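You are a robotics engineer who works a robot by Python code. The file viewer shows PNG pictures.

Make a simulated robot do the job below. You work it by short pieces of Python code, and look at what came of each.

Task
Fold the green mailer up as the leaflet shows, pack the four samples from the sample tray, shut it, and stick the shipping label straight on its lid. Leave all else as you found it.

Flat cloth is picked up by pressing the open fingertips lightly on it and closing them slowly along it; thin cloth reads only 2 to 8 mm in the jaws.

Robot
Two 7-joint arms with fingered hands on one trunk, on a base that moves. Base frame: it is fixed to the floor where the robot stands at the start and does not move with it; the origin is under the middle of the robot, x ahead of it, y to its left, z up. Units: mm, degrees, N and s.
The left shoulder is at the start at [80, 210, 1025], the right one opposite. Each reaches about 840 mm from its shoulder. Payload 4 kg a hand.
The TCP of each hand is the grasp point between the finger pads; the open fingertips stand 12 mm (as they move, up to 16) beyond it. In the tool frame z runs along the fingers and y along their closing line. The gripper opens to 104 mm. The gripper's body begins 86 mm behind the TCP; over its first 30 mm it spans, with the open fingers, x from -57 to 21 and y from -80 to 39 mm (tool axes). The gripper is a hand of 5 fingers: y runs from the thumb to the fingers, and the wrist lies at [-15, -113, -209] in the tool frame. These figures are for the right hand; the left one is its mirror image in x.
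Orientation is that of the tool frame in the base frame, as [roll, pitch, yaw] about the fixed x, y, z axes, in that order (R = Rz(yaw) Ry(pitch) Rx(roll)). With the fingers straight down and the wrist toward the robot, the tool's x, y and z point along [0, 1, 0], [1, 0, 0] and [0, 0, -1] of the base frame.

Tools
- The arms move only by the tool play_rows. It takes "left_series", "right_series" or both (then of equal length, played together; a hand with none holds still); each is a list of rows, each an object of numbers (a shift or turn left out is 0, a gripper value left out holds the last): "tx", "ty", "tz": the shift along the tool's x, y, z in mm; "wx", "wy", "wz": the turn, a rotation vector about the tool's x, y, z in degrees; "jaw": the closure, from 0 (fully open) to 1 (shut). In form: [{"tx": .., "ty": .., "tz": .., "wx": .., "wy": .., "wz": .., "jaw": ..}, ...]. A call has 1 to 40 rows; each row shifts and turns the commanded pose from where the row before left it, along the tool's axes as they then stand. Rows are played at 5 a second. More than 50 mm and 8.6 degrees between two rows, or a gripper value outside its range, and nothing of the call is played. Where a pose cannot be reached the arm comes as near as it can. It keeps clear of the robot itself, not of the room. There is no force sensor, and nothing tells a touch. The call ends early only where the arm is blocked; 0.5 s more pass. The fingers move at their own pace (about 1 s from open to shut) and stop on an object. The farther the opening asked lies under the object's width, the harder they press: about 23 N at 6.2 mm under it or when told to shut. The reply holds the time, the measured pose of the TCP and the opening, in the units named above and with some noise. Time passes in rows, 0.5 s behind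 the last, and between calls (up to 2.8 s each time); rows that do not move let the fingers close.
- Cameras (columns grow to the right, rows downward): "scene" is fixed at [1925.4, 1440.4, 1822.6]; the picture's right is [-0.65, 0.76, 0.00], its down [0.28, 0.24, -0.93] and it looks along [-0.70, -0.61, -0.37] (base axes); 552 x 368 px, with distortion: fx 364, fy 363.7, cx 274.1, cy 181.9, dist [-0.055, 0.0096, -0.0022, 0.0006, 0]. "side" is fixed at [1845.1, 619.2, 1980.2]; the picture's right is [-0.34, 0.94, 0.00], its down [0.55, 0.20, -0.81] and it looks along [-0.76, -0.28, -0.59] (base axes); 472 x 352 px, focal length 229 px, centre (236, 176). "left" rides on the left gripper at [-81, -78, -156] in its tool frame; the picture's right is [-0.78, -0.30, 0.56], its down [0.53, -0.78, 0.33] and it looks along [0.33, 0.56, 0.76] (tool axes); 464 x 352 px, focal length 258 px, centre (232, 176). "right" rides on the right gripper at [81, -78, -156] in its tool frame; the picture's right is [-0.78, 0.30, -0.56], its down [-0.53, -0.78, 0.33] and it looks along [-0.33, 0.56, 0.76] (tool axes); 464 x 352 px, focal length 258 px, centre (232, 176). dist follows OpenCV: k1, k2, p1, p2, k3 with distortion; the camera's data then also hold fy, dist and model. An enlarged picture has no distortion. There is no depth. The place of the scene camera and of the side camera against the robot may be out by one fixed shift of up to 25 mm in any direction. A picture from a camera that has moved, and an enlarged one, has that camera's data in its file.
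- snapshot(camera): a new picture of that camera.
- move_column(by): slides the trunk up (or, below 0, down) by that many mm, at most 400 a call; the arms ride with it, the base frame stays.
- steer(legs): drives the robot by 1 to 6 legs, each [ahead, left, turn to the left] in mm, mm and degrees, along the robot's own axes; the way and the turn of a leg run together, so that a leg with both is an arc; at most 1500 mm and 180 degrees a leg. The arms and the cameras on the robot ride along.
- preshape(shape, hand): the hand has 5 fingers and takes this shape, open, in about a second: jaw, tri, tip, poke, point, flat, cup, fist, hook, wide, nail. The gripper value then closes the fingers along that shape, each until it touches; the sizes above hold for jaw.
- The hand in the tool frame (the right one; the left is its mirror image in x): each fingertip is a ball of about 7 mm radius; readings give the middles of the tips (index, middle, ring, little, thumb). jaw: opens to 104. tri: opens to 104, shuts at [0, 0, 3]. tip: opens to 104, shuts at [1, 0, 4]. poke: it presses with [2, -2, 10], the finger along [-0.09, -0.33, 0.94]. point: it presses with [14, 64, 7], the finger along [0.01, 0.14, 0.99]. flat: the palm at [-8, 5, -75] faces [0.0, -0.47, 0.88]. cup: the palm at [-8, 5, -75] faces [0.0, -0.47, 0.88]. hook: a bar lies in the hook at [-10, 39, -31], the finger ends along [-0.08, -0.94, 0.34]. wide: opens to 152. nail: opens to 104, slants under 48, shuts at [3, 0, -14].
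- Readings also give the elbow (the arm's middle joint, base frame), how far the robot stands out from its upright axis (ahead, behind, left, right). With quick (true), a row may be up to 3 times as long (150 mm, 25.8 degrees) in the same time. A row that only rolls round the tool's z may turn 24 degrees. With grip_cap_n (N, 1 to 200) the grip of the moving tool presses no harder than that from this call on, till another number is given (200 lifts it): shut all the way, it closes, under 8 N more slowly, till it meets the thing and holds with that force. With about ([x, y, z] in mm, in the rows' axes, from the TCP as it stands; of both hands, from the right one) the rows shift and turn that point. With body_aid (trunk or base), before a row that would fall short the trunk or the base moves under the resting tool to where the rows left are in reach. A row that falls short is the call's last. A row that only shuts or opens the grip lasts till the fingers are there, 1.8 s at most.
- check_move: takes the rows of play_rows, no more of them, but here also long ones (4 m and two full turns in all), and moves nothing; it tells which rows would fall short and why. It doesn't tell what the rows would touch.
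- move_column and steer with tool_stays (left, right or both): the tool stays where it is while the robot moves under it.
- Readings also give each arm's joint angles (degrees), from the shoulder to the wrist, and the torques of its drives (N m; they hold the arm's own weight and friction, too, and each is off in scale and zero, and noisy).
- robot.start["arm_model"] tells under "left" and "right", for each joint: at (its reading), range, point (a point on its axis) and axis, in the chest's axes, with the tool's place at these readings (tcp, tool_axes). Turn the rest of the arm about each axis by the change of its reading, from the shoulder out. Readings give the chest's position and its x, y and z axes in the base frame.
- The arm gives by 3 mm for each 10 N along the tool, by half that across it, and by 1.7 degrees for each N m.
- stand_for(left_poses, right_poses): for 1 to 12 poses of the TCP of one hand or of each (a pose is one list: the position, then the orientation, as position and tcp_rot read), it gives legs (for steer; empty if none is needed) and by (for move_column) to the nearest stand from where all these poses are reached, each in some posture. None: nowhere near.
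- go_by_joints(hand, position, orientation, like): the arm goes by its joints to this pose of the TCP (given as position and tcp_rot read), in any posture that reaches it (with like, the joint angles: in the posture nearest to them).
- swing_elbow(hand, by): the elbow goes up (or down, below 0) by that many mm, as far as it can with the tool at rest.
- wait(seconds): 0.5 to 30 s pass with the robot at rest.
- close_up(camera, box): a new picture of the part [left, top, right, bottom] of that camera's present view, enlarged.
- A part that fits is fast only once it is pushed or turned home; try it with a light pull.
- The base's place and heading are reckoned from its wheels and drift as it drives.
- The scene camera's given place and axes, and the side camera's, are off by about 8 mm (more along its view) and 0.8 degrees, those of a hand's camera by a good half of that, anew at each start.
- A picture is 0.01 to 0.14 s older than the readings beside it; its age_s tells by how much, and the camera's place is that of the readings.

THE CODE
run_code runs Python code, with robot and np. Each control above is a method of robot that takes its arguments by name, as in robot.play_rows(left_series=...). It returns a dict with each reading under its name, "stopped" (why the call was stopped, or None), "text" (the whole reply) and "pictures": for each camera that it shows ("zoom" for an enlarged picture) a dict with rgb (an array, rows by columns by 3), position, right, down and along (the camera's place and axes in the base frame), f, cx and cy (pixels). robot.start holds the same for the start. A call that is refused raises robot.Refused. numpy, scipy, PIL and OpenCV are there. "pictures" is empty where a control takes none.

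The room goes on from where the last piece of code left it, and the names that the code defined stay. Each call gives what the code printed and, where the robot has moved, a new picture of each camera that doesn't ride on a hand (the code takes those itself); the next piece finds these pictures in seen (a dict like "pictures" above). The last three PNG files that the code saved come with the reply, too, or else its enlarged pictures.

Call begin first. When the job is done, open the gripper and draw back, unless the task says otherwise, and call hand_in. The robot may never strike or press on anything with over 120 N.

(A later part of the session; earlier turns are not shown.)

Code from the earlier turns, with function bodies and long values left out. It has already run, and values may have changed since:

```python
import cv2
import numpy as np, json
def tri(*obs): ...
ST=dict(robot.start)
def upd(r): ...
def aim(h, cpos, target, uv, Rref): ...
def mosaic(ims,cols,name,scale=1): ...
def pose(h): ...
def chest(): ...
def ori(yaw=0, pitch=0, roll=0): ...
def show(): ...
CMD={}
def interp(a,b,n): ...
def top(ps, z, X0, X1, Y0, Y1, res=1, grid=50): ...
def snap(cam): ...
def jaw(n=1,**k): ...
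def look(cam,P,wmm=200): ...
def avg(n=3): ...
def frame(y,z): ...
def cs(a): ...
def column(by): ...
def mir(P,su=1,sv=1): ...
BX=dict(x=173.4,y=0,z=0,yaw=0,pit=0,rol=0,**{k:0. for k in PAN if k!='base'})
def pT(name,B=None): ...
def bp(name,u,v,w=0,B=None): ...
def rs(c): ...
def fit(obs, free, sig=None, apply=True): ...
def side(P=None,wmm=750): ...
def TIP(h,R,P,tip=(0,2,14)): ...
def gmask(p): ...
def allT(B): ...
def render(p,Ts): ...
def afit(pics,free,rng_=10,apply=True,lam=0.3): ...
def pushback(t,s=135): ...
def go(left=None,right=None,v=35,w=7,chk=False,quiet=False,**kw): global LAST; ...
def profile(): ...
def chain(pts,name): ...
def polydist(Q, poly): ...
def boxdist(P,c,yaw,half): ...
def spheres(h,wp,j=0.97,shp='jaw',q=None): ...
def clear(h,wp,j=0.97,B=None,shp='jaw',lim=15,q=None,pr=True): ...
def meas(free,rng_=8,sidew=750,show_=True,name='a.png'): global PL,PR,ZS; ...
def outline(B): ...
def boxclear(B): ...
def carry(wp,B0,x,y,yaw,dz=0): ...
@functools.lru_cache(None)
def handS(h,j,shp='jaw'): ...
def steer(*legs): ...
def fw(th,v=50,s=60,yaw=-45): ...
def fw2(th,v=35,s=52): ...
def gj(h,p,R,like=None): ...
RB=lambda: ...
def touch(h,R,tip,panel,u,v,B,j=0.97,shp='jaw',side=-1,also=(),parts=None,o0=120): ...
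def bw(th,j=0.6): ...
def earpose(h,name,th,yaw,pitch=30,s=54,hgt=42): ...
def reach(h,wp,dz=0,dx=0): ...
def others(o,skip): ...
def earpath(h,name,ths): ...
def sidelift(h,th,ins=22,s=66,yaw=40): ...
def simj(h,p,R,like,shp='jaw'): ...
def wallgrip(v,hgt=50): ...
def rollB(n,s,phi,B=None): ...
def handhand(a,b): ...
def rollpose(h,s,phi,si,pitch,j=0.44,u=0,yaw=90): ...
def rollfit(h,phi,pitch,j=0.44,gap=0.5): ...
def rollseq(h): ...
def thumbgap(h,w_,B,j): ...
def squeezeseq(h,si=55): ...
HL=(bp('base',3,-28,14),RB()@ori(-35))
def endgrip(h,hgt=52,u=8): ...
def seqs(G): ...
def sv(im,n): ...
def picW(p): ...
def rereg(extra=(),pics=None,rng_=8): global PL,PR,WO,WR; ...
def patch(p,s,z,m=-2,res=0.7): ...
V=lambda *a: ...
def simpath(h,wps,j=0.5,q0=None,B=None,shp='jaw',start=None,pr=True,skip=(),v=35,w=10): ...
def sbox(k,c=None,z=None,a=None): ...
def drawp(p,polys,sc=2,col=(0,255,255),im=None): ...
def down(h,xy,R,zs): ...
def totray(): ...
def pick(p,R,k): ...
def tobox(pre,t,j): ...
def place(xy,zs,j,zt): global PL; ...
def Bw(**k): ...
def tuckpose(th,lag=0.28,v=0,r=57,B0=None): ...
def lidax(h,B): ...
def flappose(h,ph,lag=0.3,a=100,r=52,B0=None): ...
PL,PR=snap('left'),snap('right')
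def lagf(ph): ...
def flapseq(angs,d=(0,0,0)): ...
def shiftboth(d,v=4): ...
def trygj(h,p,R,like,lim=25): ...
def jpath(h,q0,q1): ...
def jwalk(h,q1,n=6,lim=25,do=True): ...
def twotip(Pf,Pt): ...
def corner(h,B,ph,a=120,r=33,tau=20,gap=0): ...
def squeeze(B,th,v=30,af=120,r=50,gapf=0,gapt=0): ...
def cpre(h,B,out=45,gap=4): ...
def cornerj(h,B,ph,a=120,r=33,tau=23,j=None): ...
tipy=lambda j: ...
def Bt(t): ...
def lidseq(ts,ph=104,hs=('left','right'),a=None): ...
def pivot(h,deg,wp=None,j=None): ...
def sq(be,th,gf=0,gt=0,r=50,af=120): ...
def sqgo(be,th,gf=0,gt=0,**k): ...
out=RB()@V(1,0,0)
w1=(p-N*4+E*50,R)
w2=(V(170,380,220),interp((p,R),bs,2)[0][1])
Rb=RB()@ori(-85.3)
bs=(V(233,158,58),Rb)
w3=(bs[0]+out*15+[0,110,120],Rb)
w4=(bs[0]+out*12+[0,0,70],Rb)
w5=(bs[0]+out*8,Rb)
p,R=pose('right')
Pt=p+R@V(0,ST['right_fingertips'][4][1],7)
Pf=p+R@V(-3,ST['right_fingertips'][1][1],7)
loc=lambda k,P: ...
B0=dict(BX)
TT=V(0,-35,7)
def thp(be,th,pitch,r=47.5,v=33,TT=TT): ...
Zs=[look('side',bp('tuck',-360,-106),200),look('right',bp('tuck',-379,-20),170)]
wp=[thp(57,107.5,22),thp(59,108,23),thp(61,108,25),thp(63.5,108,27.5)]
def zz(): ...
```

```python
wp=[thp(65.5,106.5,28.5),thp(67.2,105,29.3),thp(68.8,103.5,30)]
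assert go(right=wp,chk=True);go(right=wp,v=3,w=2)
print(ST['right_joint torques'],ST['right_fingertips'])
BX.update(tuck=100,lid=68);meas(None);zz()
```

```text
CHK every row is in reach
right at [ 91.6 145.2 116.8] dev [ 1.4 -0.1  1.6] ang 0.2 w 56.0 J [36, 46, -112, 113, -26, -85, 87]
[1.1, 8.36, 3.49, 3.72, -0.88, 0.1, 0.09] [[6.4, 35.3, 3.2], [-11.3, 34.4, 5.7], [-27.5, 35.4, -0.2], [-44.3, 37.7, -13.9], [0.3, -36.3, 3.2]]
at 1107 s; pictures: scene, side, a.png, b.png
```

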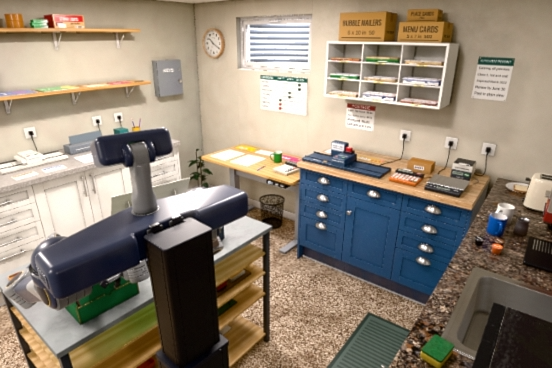

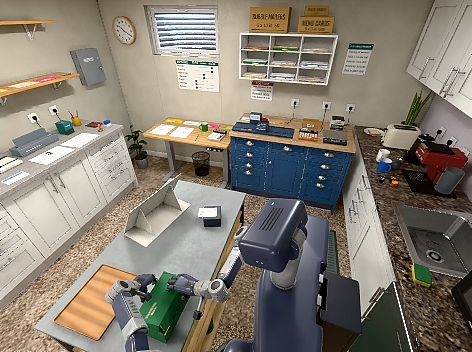

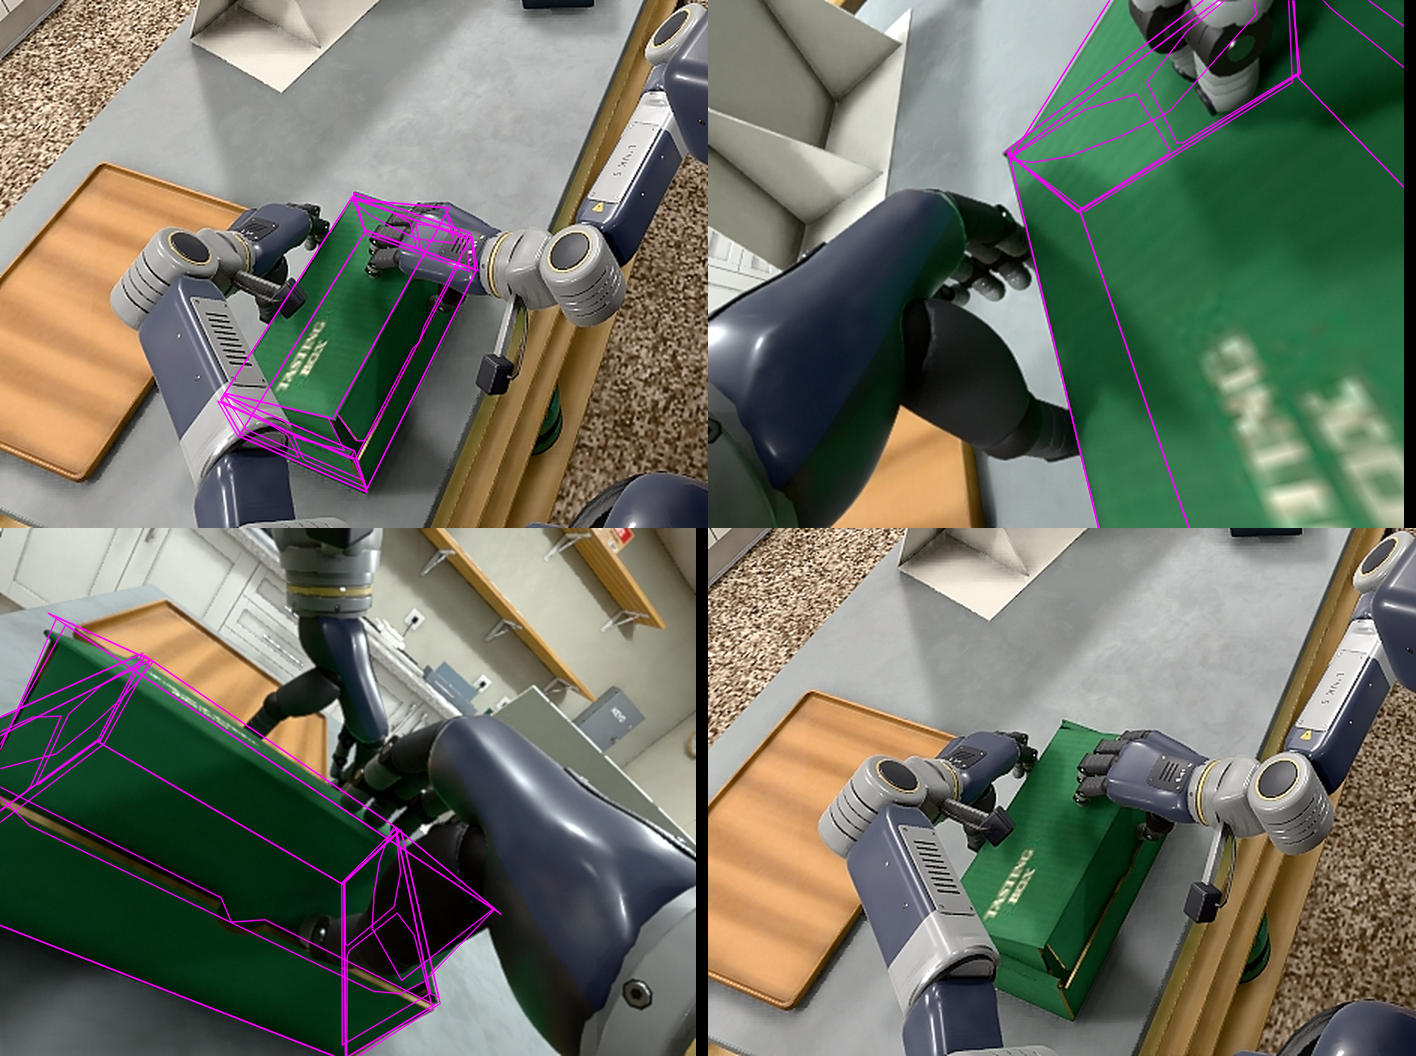

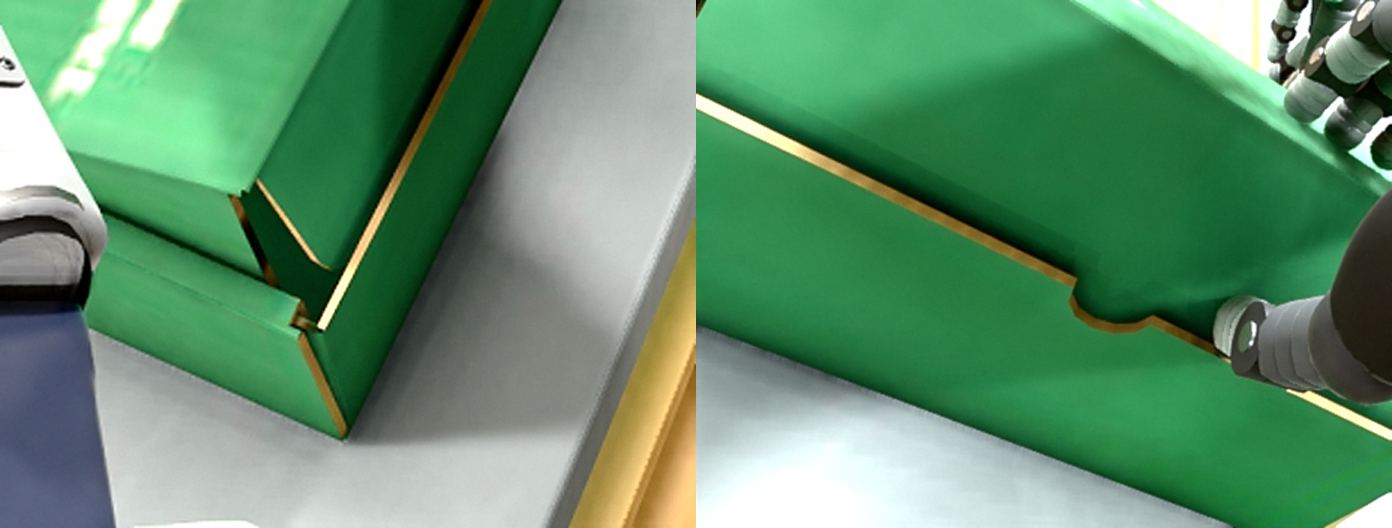

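```python
BX['lid']=69.5;FT=V(0,35,7)
p,R=CMD['right'];F=p+R@FT;print(loc('lid',F))
def fp(be,pitch,a,off=9):
    B=dict(B0);B.update(lid=be);R=ori(B['yaw']+180,pitch);return (bp('lid',-157.2-a,33,-off,B)-R@FT,R)
af=-157.2-loc('lid',F)[0];off=-loc('lid',F)[2]
wp=[fp(69.5,20,af,off),fp(70,10,af,off)]+[fp(b,10-(b-70)*0.3,af+(b-70)*0.2,off) for b in(74,78,82)]
assert go(right=wp,chk=True);go(right=wp,v=4,w=3)
print(ST['right_joint torques'])
BX.update(tuck=92,lid=81);meas(None);zz()
```

```text
[-260.3   32.6   -7.3]
CHK every row is in reach
right at [ 79.8 146.7 108.8] dev [1.4 1.1 0.1] ang 0.3 w 53.6 J [30, 48, -91, 112, 7, -90, 70]
[-0.04, 8.85, 3.22, 3.45, -0.28, 0.16, 0.03]
at 1110 s; pictures: scene, side, a.png, b.png
```

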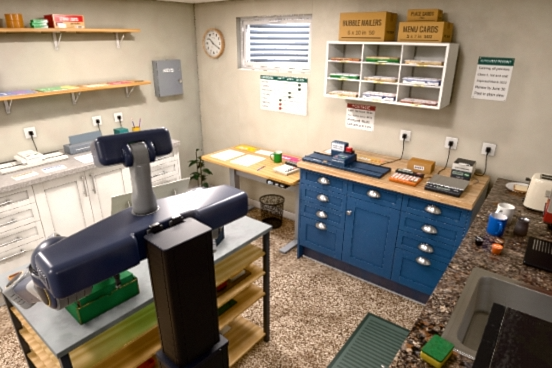

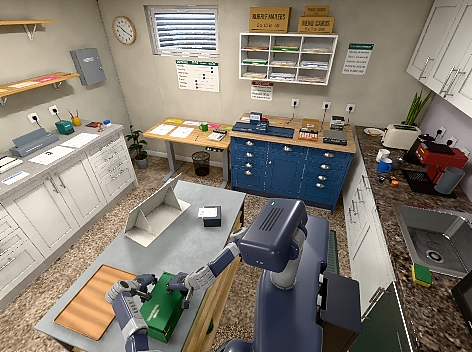

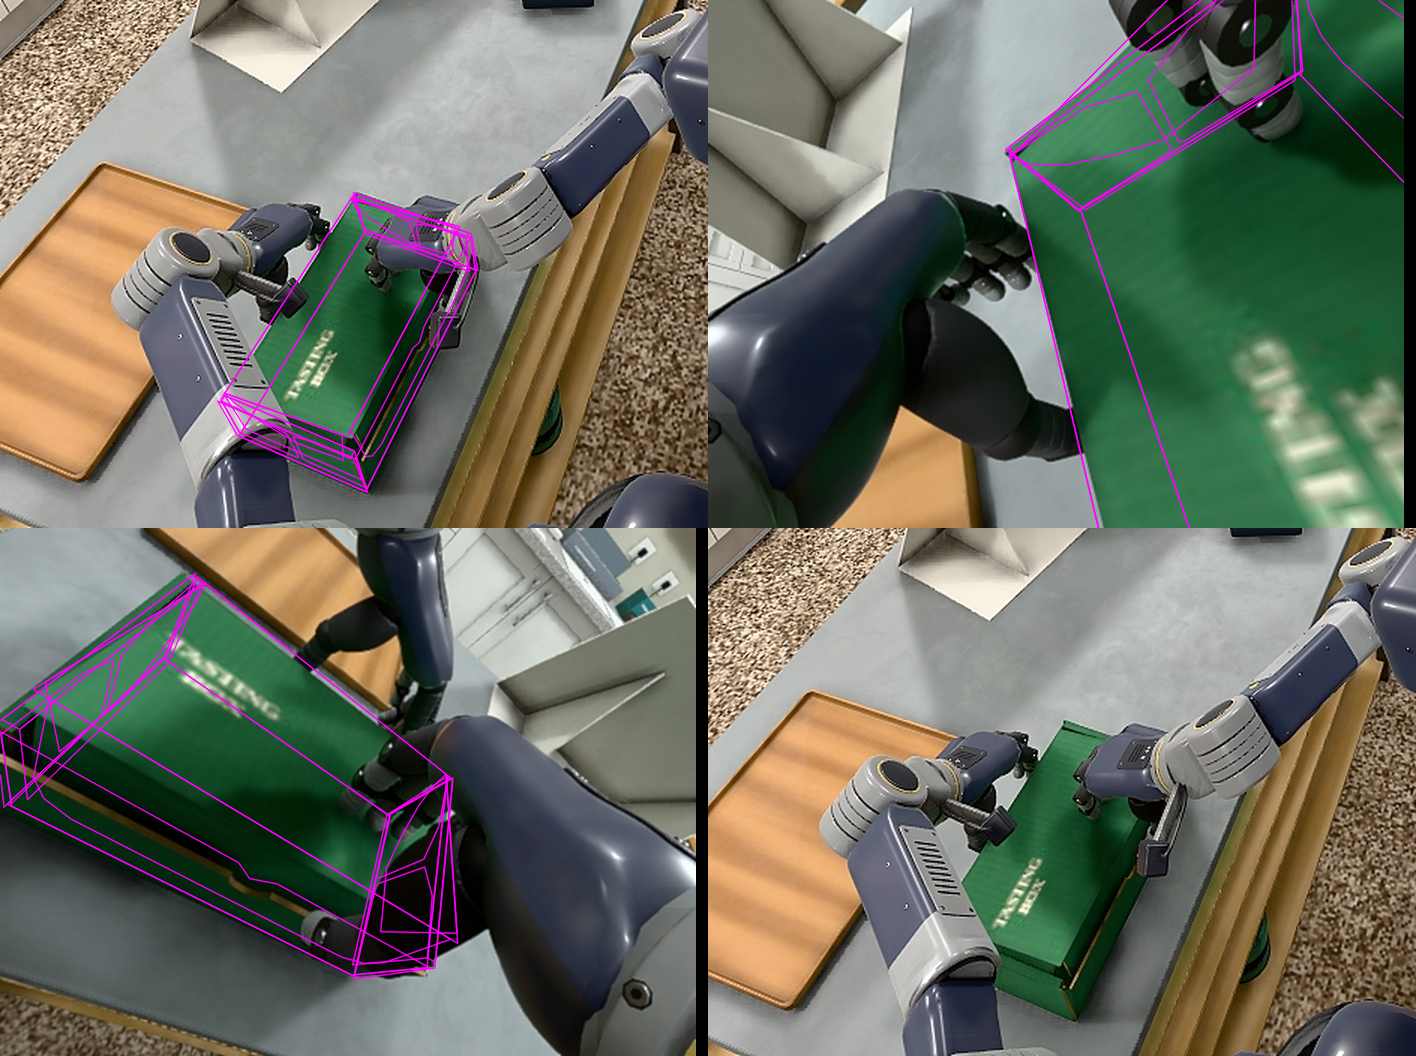

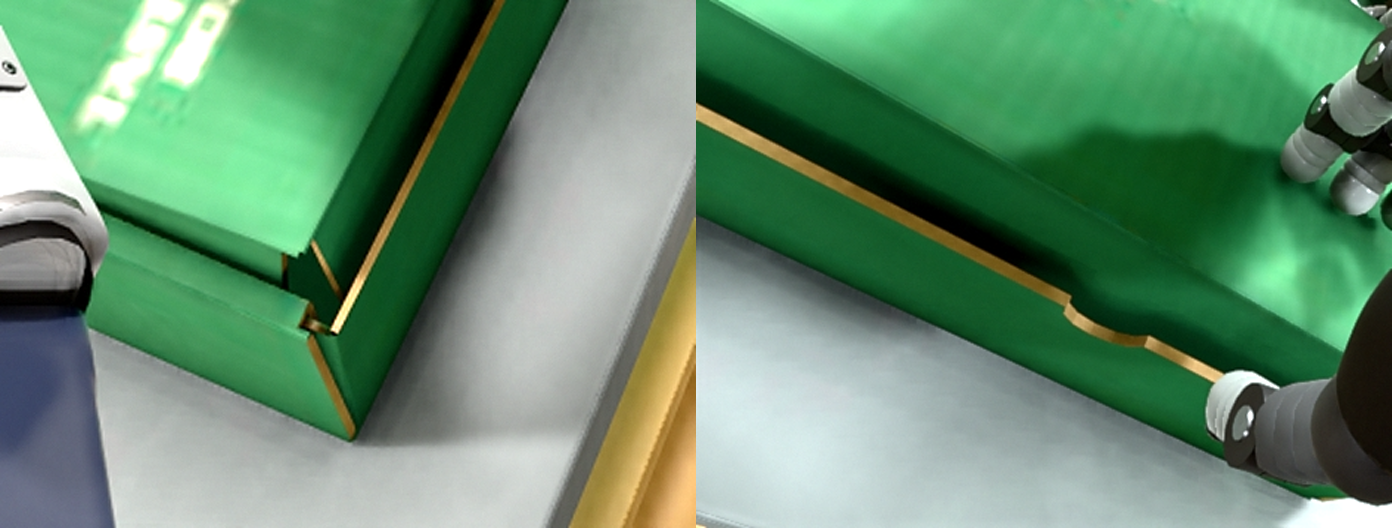

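```python
B0['x']=139
wp=[fp(76,6,110,8),fp(76,4,124,8),fp(82,3,124,8),fp(86,3,124,8)]
assert go(right=wp,chk=True);go(right=wp,v=6,w=3);print(ST['right_joint torques'])
for b in(88,89.5,91):
    go(right=fp(b,3,124,8),v=4);print(b,ST['right_joint torques'])
BX.update(tuck=88,lid=90,x=139);meas(None);zz()
```

```text
CHK every row is in reach
right at [ 57.8 146.7 106.7] dev [1.9 0.5 1.2] ang 0.4 w 53.6 J [30, 46, -92, 114, 9, -93, 70]
[0.58, 9.64, 3.25, 3.65, -0.52, 0.29, 0.06]
right at [ 56.9 146.2 103.6] dev [ 1.4 -0.   2.4] ang 0.4 w 54.1 J [31, 46, -92, 114, 9, -92, 71]
88 [0.49, 9.24, 3.39, 3.75, -0.51, 0.22, 0.05]
right at [ 56.  145.8  98.6] dev [ 0.9 -0.3  0.7] ang 0.4 w 54.2 J [31, 46, -93, 113, 8, -92, 71]
89.5 [0.19, 8.46, 3.45, 4.06, -0.52, 0.39, 0.1]
right at [ 56.4 146.2  96. ] dev [1.4 0.  1.3] ang 0.4 w 54.3 J [31, 46, -94, 113, 8, -91, 72]
91 [0.53, 8.51, 3.08, 3.79, -0.49, 0.21, 0.06]
at 1115 s; pictures: scene, side, a.png, b.png
```

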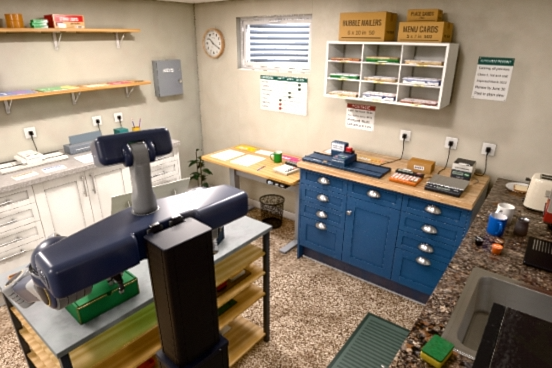

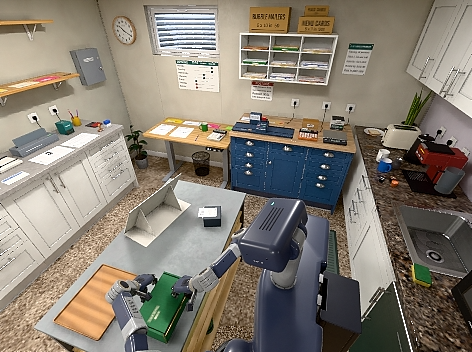

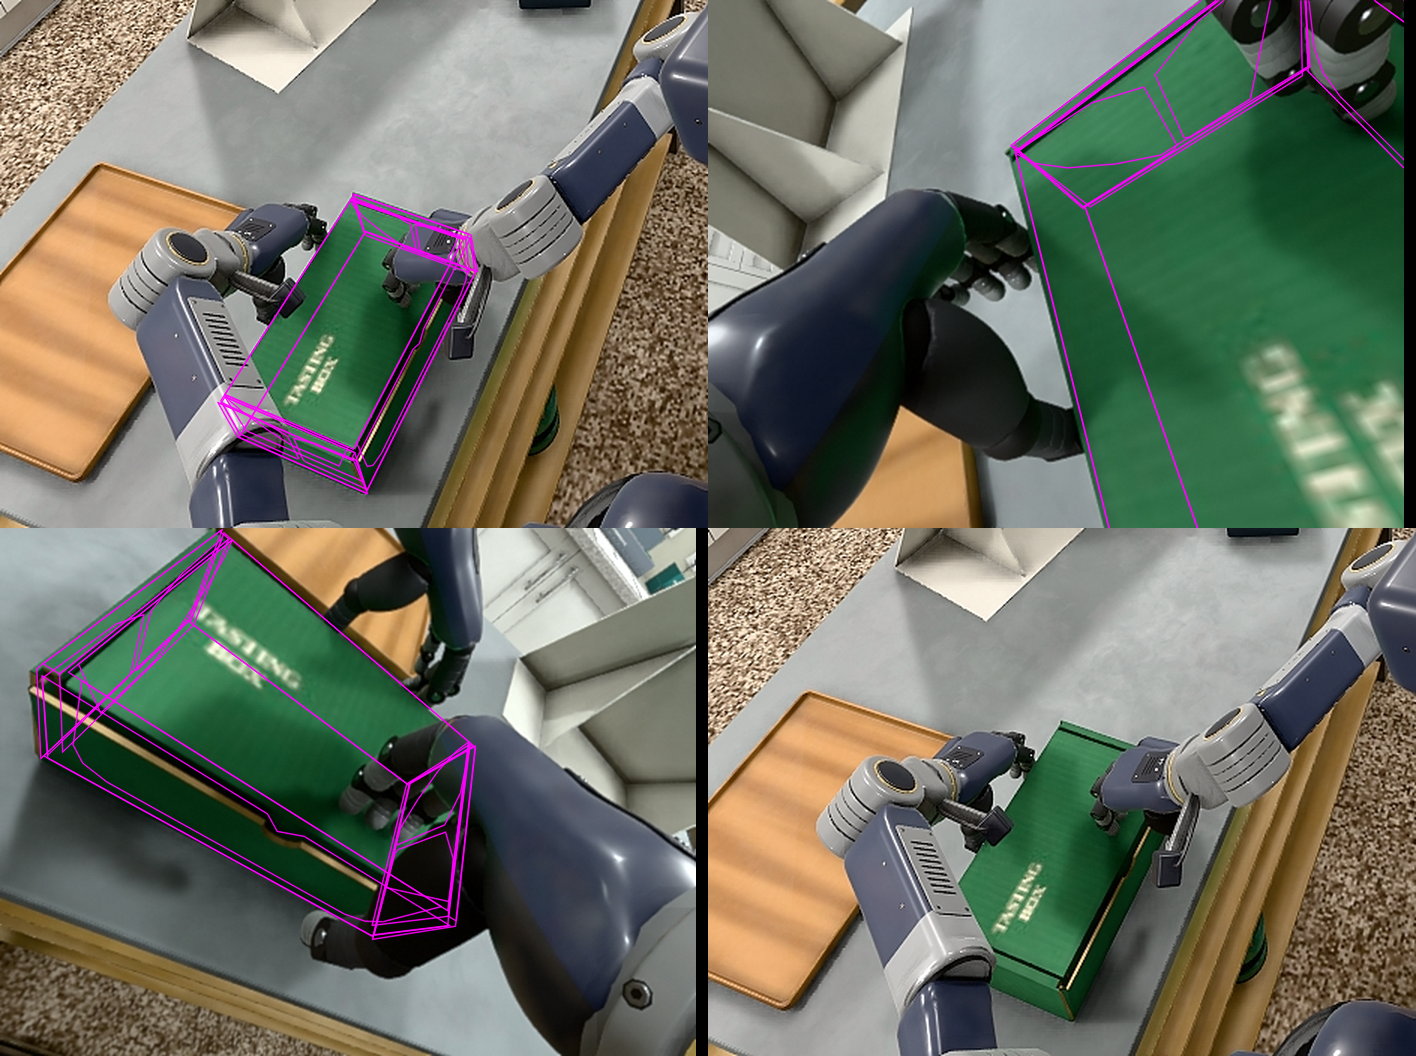

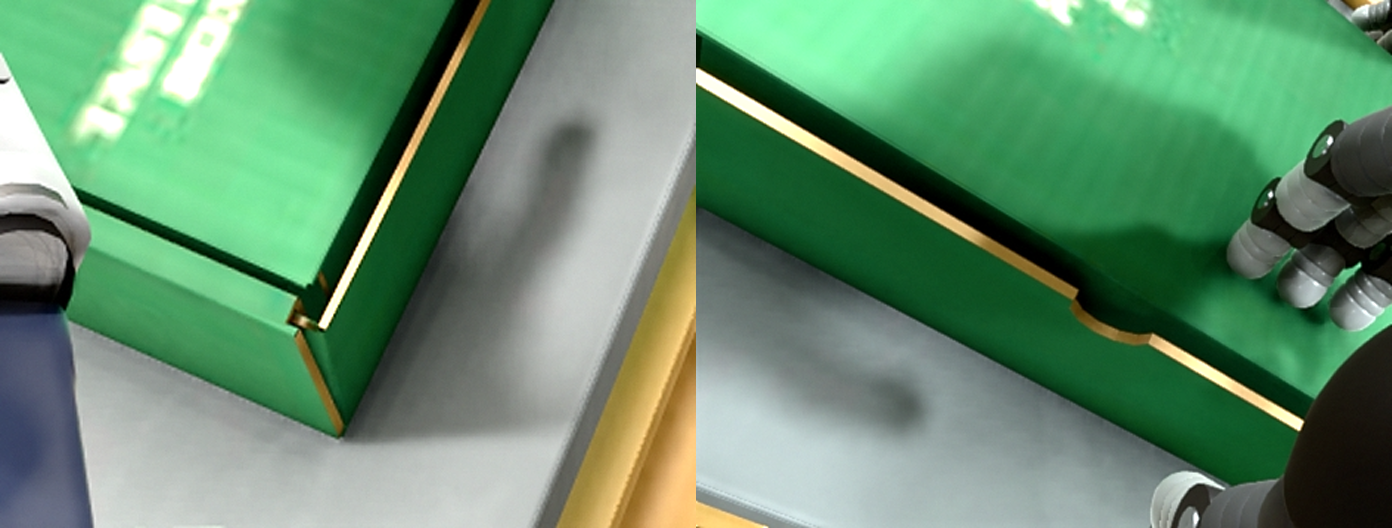

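```python
for b in(92,93,94,95):
    go(right=fp(b,3,124,8),v=4,quiet=True);a_=avg(3)['right'];print(b,a_[0],a_[0]-CMD['right'][0],ST['right_joint torques'])
    if ST['right_joint torques'][3]<1.8:break
Z0=look('side',bp('front',150,-100),160)
go(right=(CMD['right'][0]+[0,0,25],CMD['right'][1]),v=6)
upd(robot.wait(seconds=2))
Z1=look('side',bp('front',150,-100),160)
mosaic([cv2.resize(np.clip(z['rgb']*1.5,0,255).astype(np.uint8),(696,528),interpolation=cv2.INTER_CUBIC) for z in (Z0,Z1)],2,'b.png')
```

```text
92 [ 55.8 147.1  93.7] [1.  0.9 1.2] [0.69, 9.81, 4.17, 3.88, -0.81, 0.32, 0.0]
93 [ 55.7 148.6  91.2] [0.9 2.5 0.9] [0.54, 9.35, 3.72, 4.19, -0.51, 0.28, 0.06]
94 [ 55.8 148.6  91. ] [0.9 2.4 2.8] [0.89, 7.61, 2.3, 3.35, 0.03, -0.03, -0.01]
95 [ 56.8 147.8  91.5] [2.  1.7 5.5] [0.67, 7.3, 1.72, 1.43, 0.34, -0.41, -0.02]
right at [ 57.  147.9 112.2] dev [2.2 1.7 1.2] ang 0.3 w 53.9 J [30, 47, -91, 114, 10, -94, 71]
at 1127 s; pictures: scene, side, b.png
```

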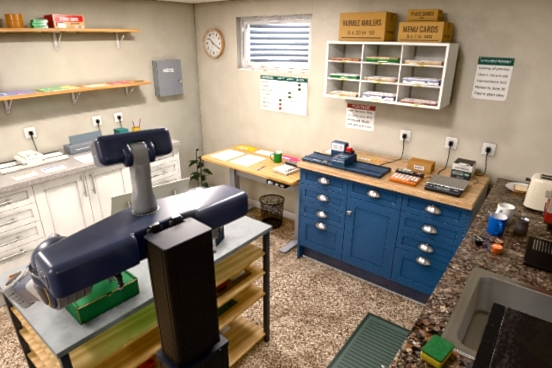

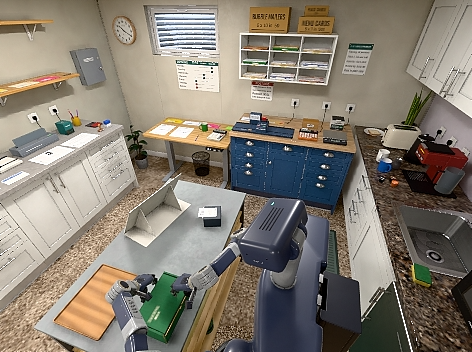

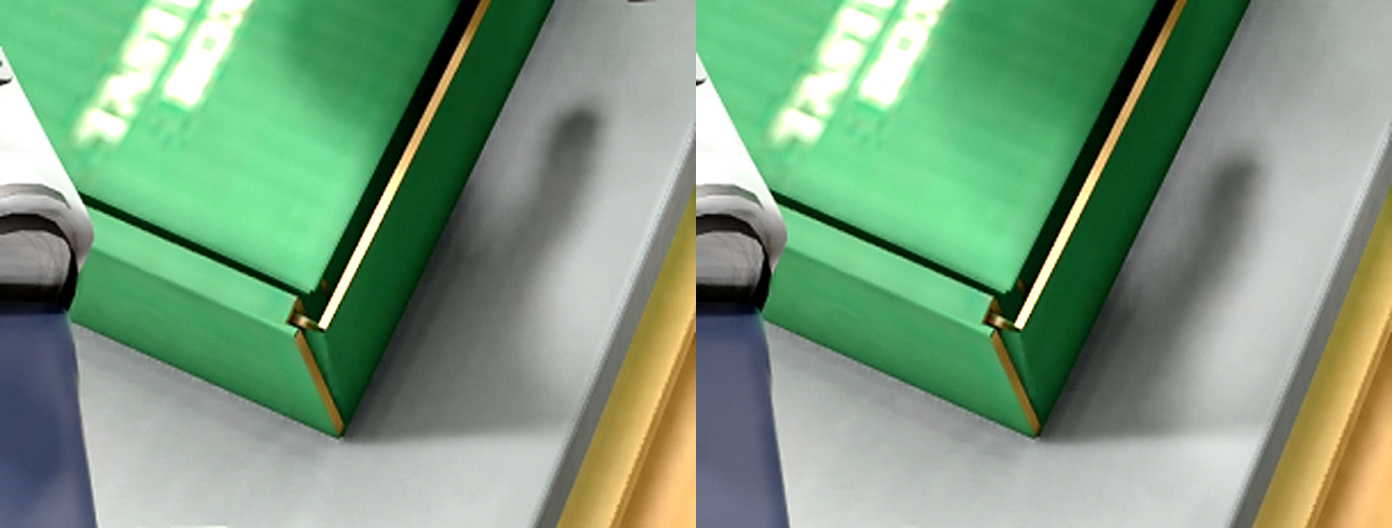

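```python
BX.update(lid=92.5,tuck=85,front=85,x=140.5,y=177,yaw=-181.5)
Rq=ori(BX['yaw']+180,30)
def fwp(off):
    B=Bw(front=90);return (bp('front',76.2+62,25,-9-off,B)-Rq@TT,Rq)
wp=[(fwp(22)[0]+[0,0,30],Rq),fwp(22),fwp(8)]
for w_ in wp+[fwp(0)]:clear('right',w_,0.48,lim=10)
assert go(right=wp,chk=True);go(right=wp,v=12,w=5);print(ST['right_joint torques'],ST['left_joint torques'])
for o in(4,1,-2,-5):
    go(right=fwp(o),v=3,quiet=True);a_=avg(2);print(o,a_['right'][0]-CMD['right'][0],ST['right_joint torques'],ST['right_fingertips'][4],a_['left'][0]-CMD['left'][0])
Z0=look('side',bp('front',150,-100),160)
go(right=fwp(20),v=6);upd(robot.wait(seconds=1))
Z1=look('side',bp('front',150,-100),160)
mosaic([cv2.resize(np.clip(z['rgb']*1.5,0,255).astype(np.uint8),(696,528),interpolation=cv2.INTER_CUBIC) for z in (Z0,Z1)],2,'b.png')
```

```text
right [ 59.4 154.1 117.8] {}
    right [ 59.4 154.1  87.8] {'lid': (9.6, 'middle')}
    right [ 73.4 153.7  87.9] {'front': (0.7, 'thumb'), 'lid': (9.0, 'middle'), 'tuck': (9.6, 'thumb')}
    right [ 81.4 153.5  87.9] {'front': (-7.2, 'thumb'), 'lid': (8.7, 'middle'), 'tuck': (1.6, 'thumb')}
CHK every row is in reach
right at [ 77.  154.8  89.8] dev [3.6 1.  1.9] ang 0.4 w 53.9 J [34, 44, -118, 110, -29, -86, 92]
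[0.49, 7.94, 4.35, 4.99, -1.1, -0.18, 0.02] [-1.26, 16.26, 3.91, 5.24, 0.68, 0.51, 0.07]
4 [1.9 0.  1.6] [0.78, 8.99, 3.92, 4.46, -1.16, -0.07, 0.08] [0.6, -36.1, 3.1] [-2.4  1.1  2.3]
1 [ 1.3 -0.1  0.8] [0.69, 8.97, 4.4, 4.74, -1.47, 0.04, 0.13] [0.6, -36.1, 3.1] [-2.3  1.2  2.4]
-2 [0.9 0.5 0.5] [0.81, 9.46, 4.62, 4.33, -1.51, -0.03, 0.09] [0.1, -35.0, 3.1] [-0.5 -0.6  2.1]
-5 [1.3 0.1 0.9] [0.51, 9.2, 4.51, 5.03, -1.54, -0.05, 0.09] [0.2, -34.8, 3.0] [-0.6 -0.6  2.1]
right at [ 62.5 156.   88.4] dev [1.2 2.  0.6] ang 0.3 w 53.8 J [35, 44, -120, 111, -30, -88, 93]
at 1139 s; pictures: scene, side, b.png
```

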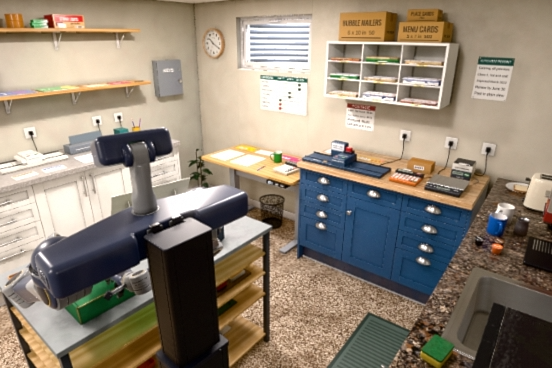

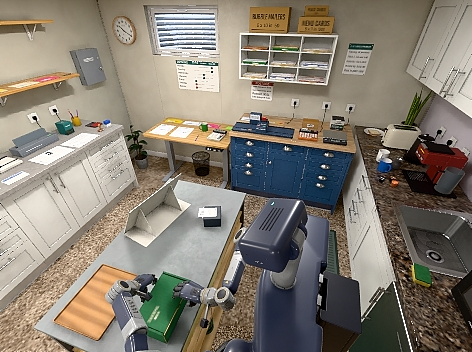

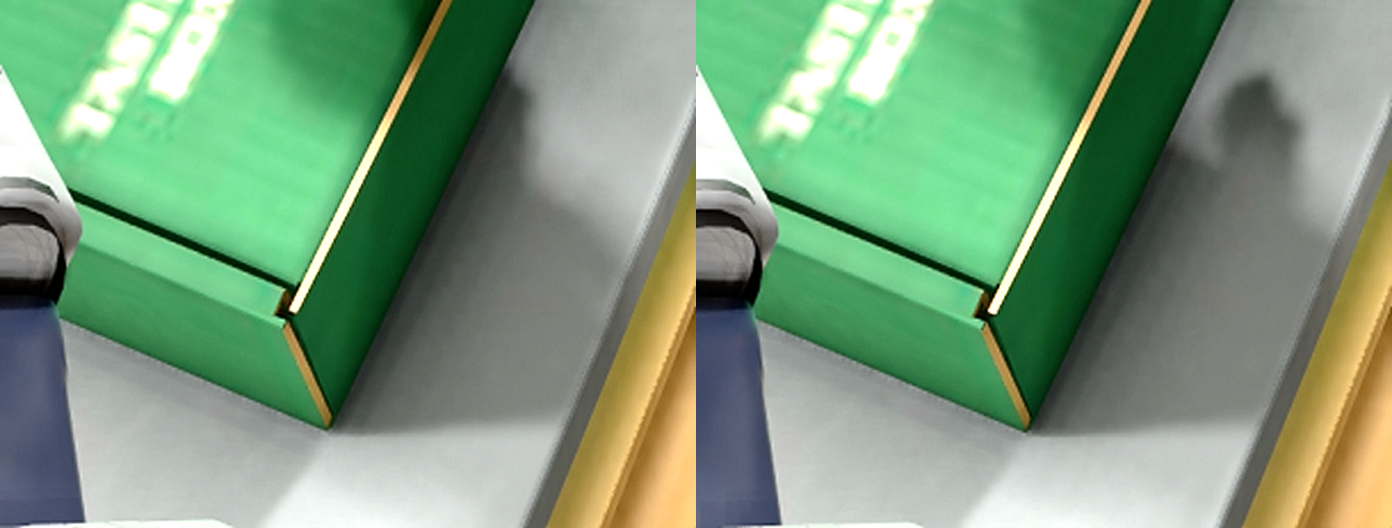

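```python
pl,Rl=CMD['left'];pr,Rr=CMD['right']
L=[(pl+out*10,Rl),(pl+out*10+[0,0,90],Rl),(V(200,290,200),ori(-75)),(V(130,330,220),ori(-50))]
Rw=[(pr+[-5,0,40],Rr),(pr+[10,0,90],ori(0,15)),(V(90,80,210),ori(20,5)),(V(110,30,220),ori(45))]
assert go(left=L,right=Rw,chk=True);go(left=L,right=Rw,v=25)
BX.update(front=90,tuck=88,x=143)
meas(['x','y','yaw'],rng_=3);afit([PL,PR],['x','y','yaw'],2,apply=False)
sv(np.hstack([top(p,81,40,250,30,320,res=0.5,grid=20) for p in(PL,PR)]),'b.png')
```

```text
CHK every row is in reach
left at [129.7 327.8 223.1] dev [-0.3 -2.2  3.1] ang 0.4 w 73.5 J [53, 69, -70, 103, 75, -75, -4]
right at [110.9  30.4 221.3] dev [0.9 0.4 1.3] ang 0.2 w 53.8 J [52, 66, -68, 103, 73, -78, -6]
{'x': 140.5, 'y': 178.3, 'yaw': -181.0} cost 8308
{'x': 140.5, 'y': 178.6, 'yaw': -181.0} cost 6275
at 1143 s; pictures: scene, side, a.png, b.png
```

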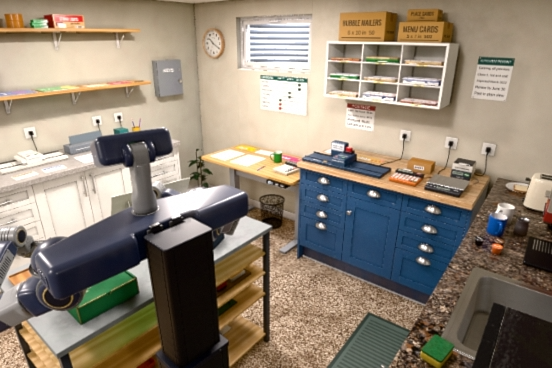

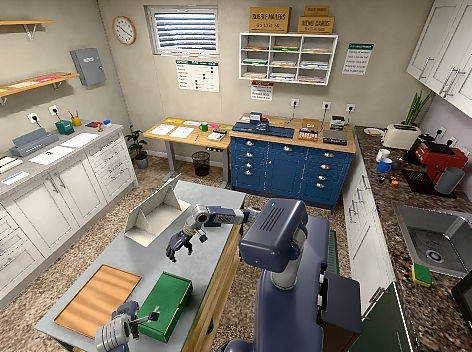

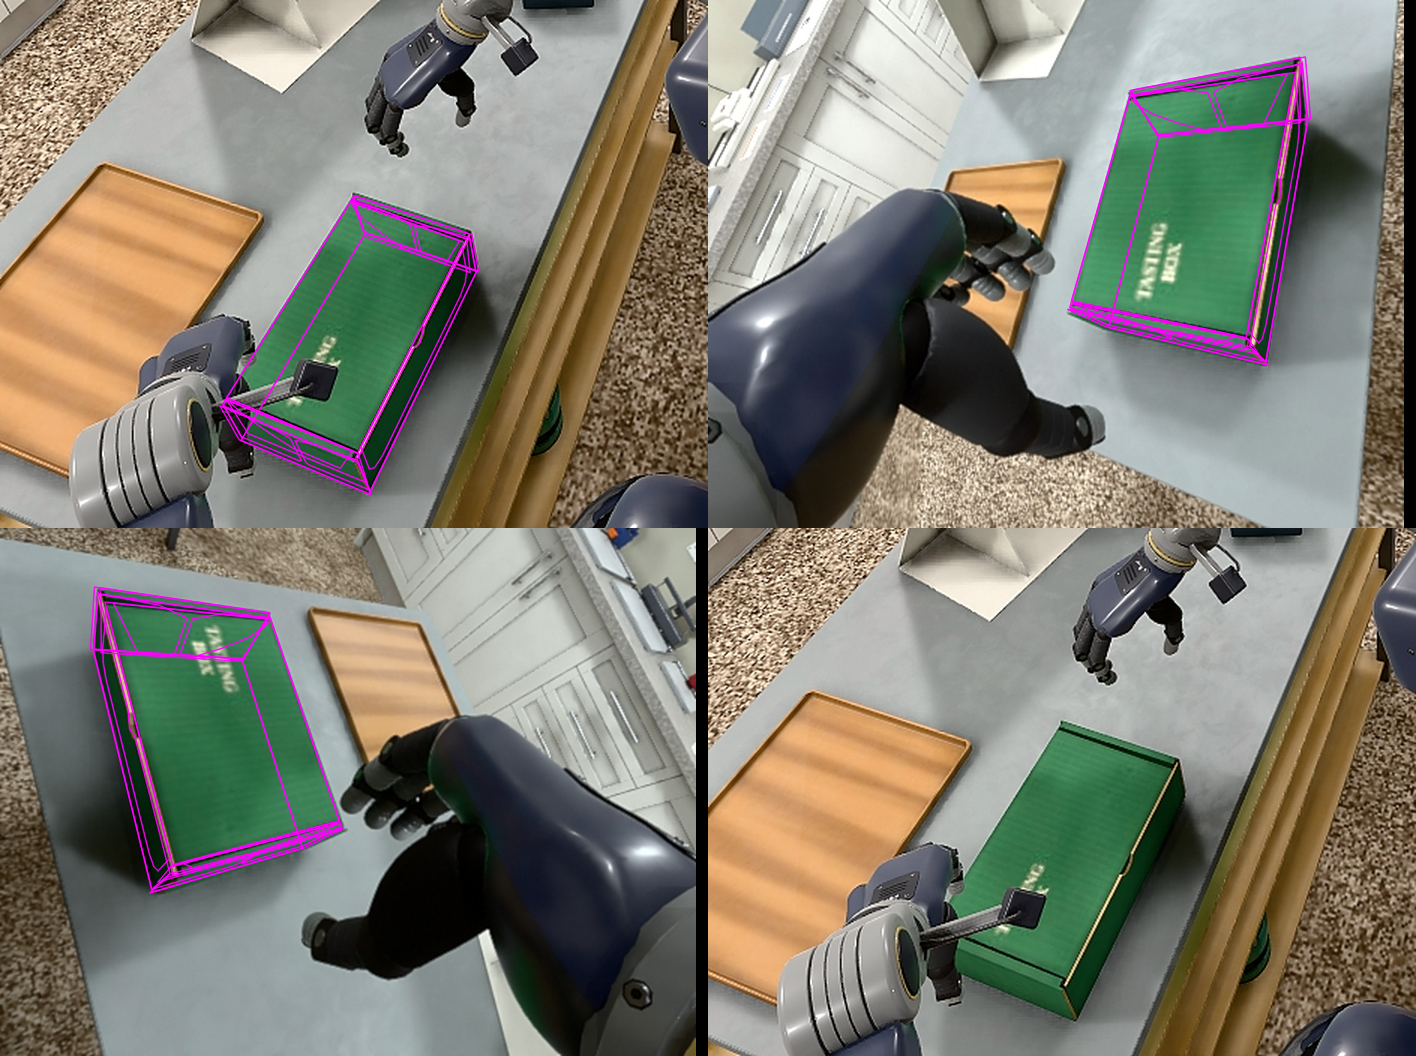

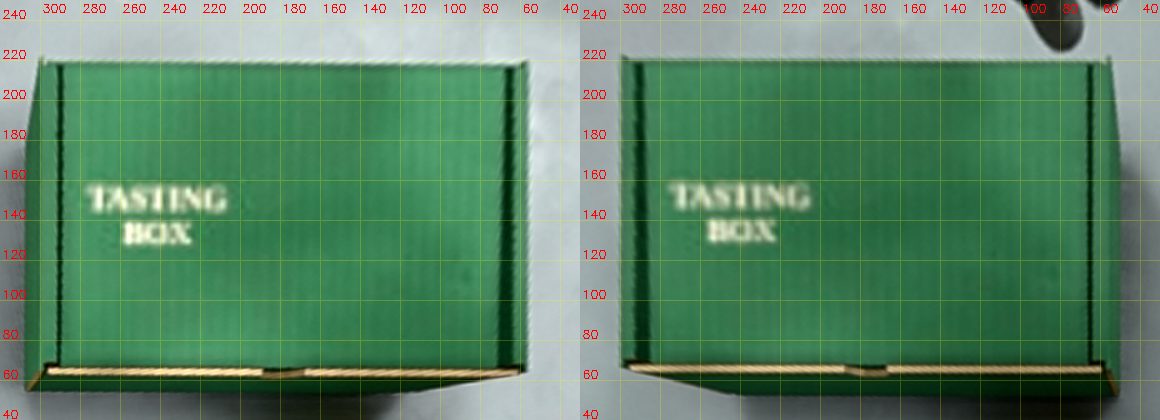

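```python
column(50)
steer([-10,-330,0],[0,0,3]);show();print(np.round(chest()[1],3))
HP=[]
for p,R in [(V(170,-470,230),ori(50)),(V(210,-440,170),ori(40))]:
    wp=(p,R)
    if go(right=wp,chk=True):
        go(right=wp);robot.wait(seconds=0.5);HP.append(snap('right'));HP.append(look('right',[150,-395,78],230))
mosaic([cv2.resize(p['rgb'],(696,528),interpolation=cv2.INTER_CUBIC) for p in HP],2,'a.png')
```

```text
left [ 96.4  28.1 273.1] y [0.67, -0.74, 0.01] z [-0.0, -0.01, -1.0] w 73.5 J [52.9, 69.7, -70.2, 104.8, 75.0, -76.1, -2.2] elb [-159.4  320.9  362.3]
right [  91.8 -270.7  272.2] y [0.67, 0.74, 0.0] z [0.0, -0.0, -1.0] w 53.8 J [54.0, 65.6, -67.5, 104.9, 73.8, -78.8, -6.5] elb [-176.7 -561.7  342.2]
base [1149.2, 693.6, -85.3] chestW [-384.5 -109.7  474.1] t 1147.0
[[ 1.  0.  0.]
 [-0.  1.  0.]
 [-0. -0.  1.]]
CHK every row is in reach
right at [ 168.9 -472.2  228.5] dev [-1.1 -2.2 -1.5] ang 0.2 w 53.8 J [58, 68, -61, 66, 86, -81, -52]
CHK every row is in reach
right at [ 210.7 -442.   166.4] dev [ 0.7 -2.  -3.6] ang 0.3 w 53.8 J [53, 63, -64, 62, 79, -69, -43]
at 1152 s; pictures: scene, side, a.png
```

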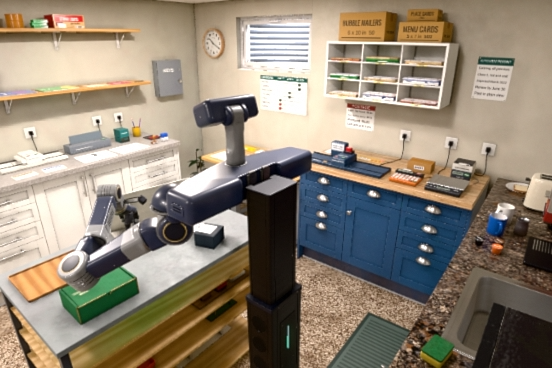

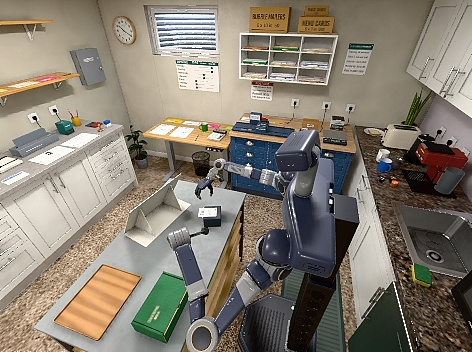

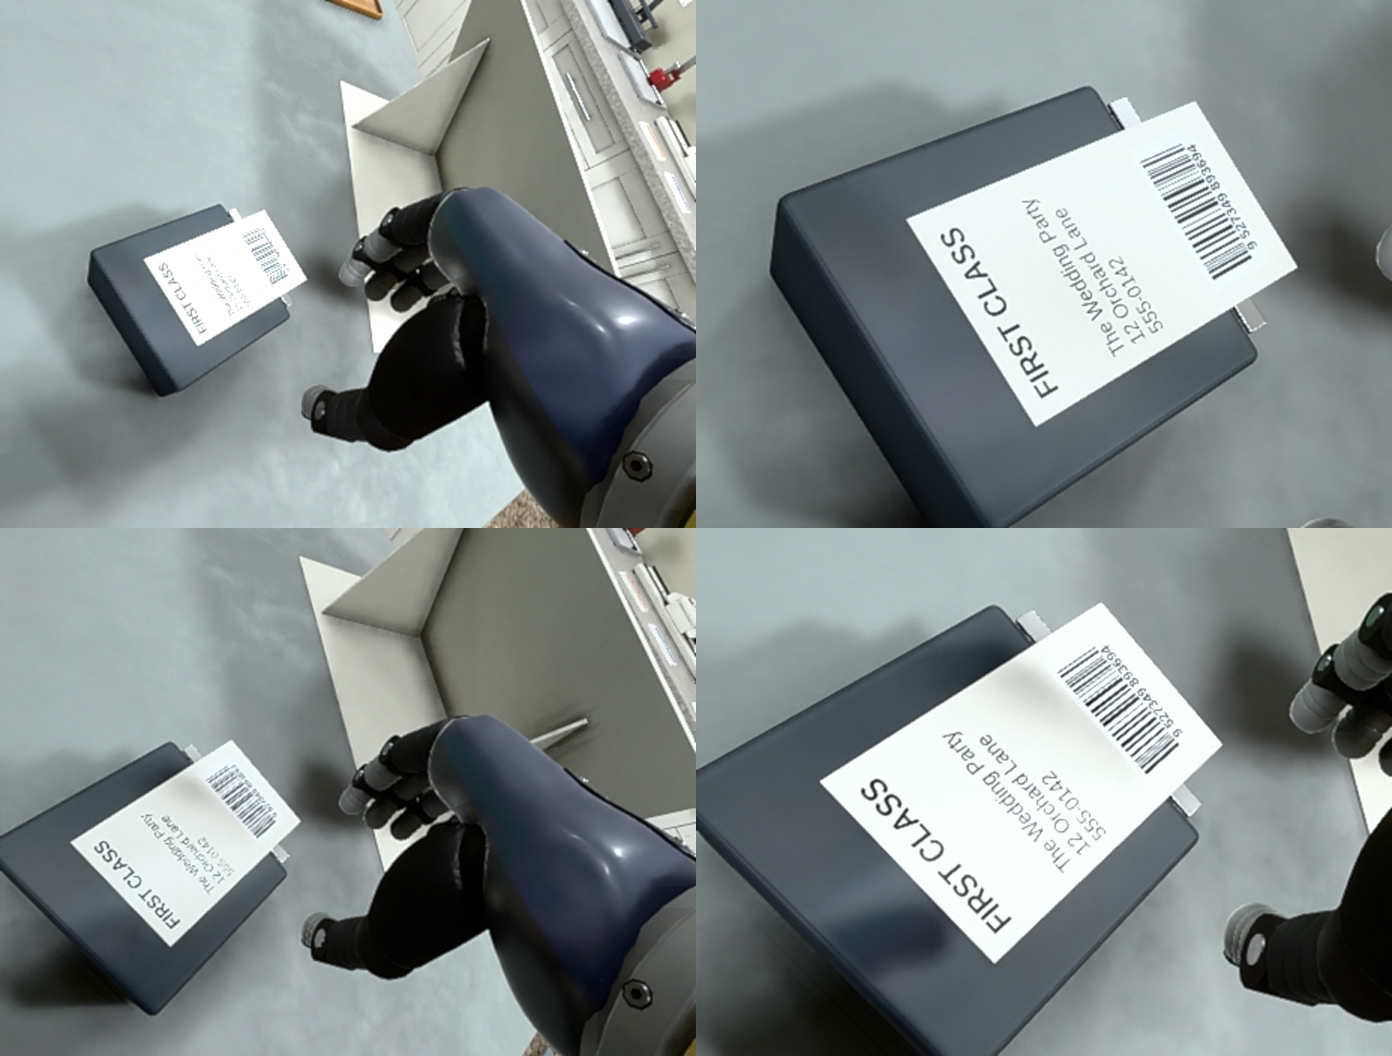

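```python
def quad(p,thr=170):
    im=np.asarray(p['rgb']).astype(np.uint8);m=(im.min(-1)>thr).astype(np.uint8)
    m=cv2.morphologyEx(m,cv2.MORPH_CLOSE,np.ones((3,3),np.uint8))
    return m
sc=696/HP[1]['rgb'].shape[1];print(HP[1]['rgb'].shape)
o1=[(210,218),(501,101),(601,267),(340,426)];o3=[(124,253),(407,75),(527,216),(298,436)]
LC=np.array([tri((HP[1],a[0]/sc,a[1]/sc),(HP[3],b[0]/sc,b[1]/sc))[0] for a,b in zip(o1,o3)]);print(LC,[np.linalg.norm(LC[i]-LC[(i+1)%4]).round(1) for i in range(4)])
wr=(V(120,-560,230),ori(50));go(right=wr)
Rref=frame([0.6,0,0.8],[0,-1,0])
wp=aim('left',V(170,-130,110),V(200,-380,78),(330,260),Rref);print(wp)
mid=(V(150,-100,240),interp(CMD['left'],wp,2)[0][1])
simpath('left',[mid,wp],0.3);go(left=[mid,wp],chk=True)
```

```text
(352, 464, 3)
[[ 111.2 -378.    83.7]
 [ 208.  -346.5   99.5]
 [ 238.  -409.8   88.9]
 [ 136.5 -447.7   85.5]] [np.float64(103.0), np.float64(70.8), np.float64(108.4), np.float64(74.1)]
right at [ 119.6 -562.3  229.8] dev [-0.4 -2.3 -0.2] ang 0.2 w 53.8 J [68, 69, -59, 61, 90, -88, -64]
(array([ 259.4, -298.7,   97.8]), array([[ 0.8,  0.6, -0.1],
       [-0. , -0.2, -1. ],
       [-0.6,  0.8, -0.1]]))
   [ 150. -100.  240.] [36, 41, -53, 81, 90, -60, -30] err 0.0 marg 46 {}
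   [ 259. -299.   98.] [4, 71, 40, 2, 83, -73, -123] err 629.2 marg 0 {'table': (-10.3, 'wrist')}
CHK left hand would fall short: row 12, 13, 14 (row 12: joint 4 at its end (1 is at the shoulder); short by 33.0 mm and 5.0 degrees; the last pose is in reach with the trunk moved by -250.0 mm; with body_aid the robot looks for a place from which the rows are in reach)
at 1153 s; pictures: scene, side
```

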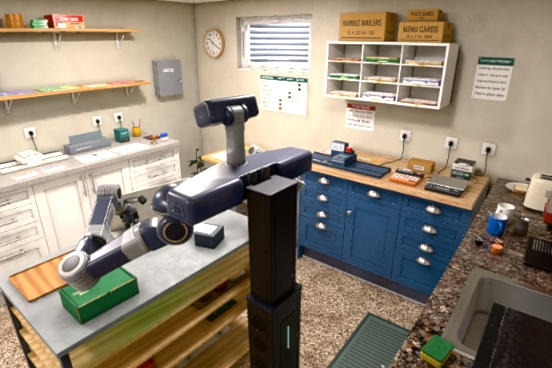

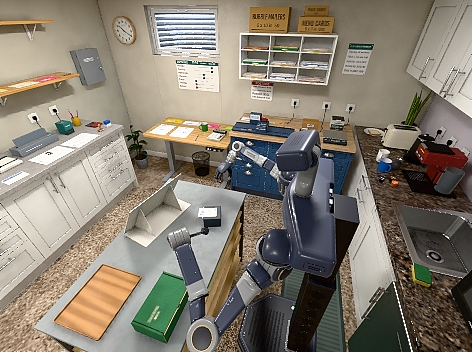

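```python
Bx=Bw(yaw=-180,lid=50,back=90);Rl=cornerj('left',Bx,97,tau=8)[1]
wp=(V(170,-190,150),Rl);mid=(V(140,-80,230),interp(CMD['left'],wp,2)[0][1])
simpath('left',[mid,wp],0.3)
if go(left=[mid,wp],chk=True):
    go(left=[mid,wp]);robot.wait(seconds=0.5)
HL=snap('left');HLz=look('left',[190,-390,75],200);HS=look('side',[170,-395,75],230);HC=look('scene',[170,-395,60],260)
mosaic([cv2.resize(p['rgb'],(696,528),interpolation=cv2.INTER_CUBIC) for p in (HL,HLz,HS,HC)],2,'a.png')
```

```text
[140. -80. 230.] [41, 37, -54, 84, 90, -61, -32] err 0.0 marg 45 {}
   [ 170. -190.  150.] [-12, 42, 29, 15, 98, -85, -88] err 0.0 marg 13 {'front': (-0.7, 'forearm'), 'lid': (-8.7, 'wrist'), 'tuck': (8.4, 'forearm'), 'efP': (-14.6, 'wrist'), 'ebP': (-10.7, 'wrist'), 'dP': (-10.2, 'wrist'), 'sP': (-18.4, 'wrist'), 'rP': (-16.1, 'wrist'), 'iP': (-9.4, 'wrist')}
CHK every row is in reach
STOPPED: stopped in row 12 (left hand): the arm was blocked; the commanded pose is now the measured one
MSG ['stopped in row 12 (left hand): the arm was blocked; the commanded pose is now the measured one']
Traceback (most recent call last):
  File "code188", line 5, in <module>
    go(left=[mid,wp]);robot.wait(seconds=0.5)
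    ~~^^^^^^^^^^^^^^^
  File "code45", line 21, in go
    raise RuntimeError('move ended early: '+str(r.get('stopped')))
RuntimeError: move ended early: stopped in row 12 (left hand): the arm was blocked; the commanded pose is now the measured one
at 1157 s; pictures: scene, side
```

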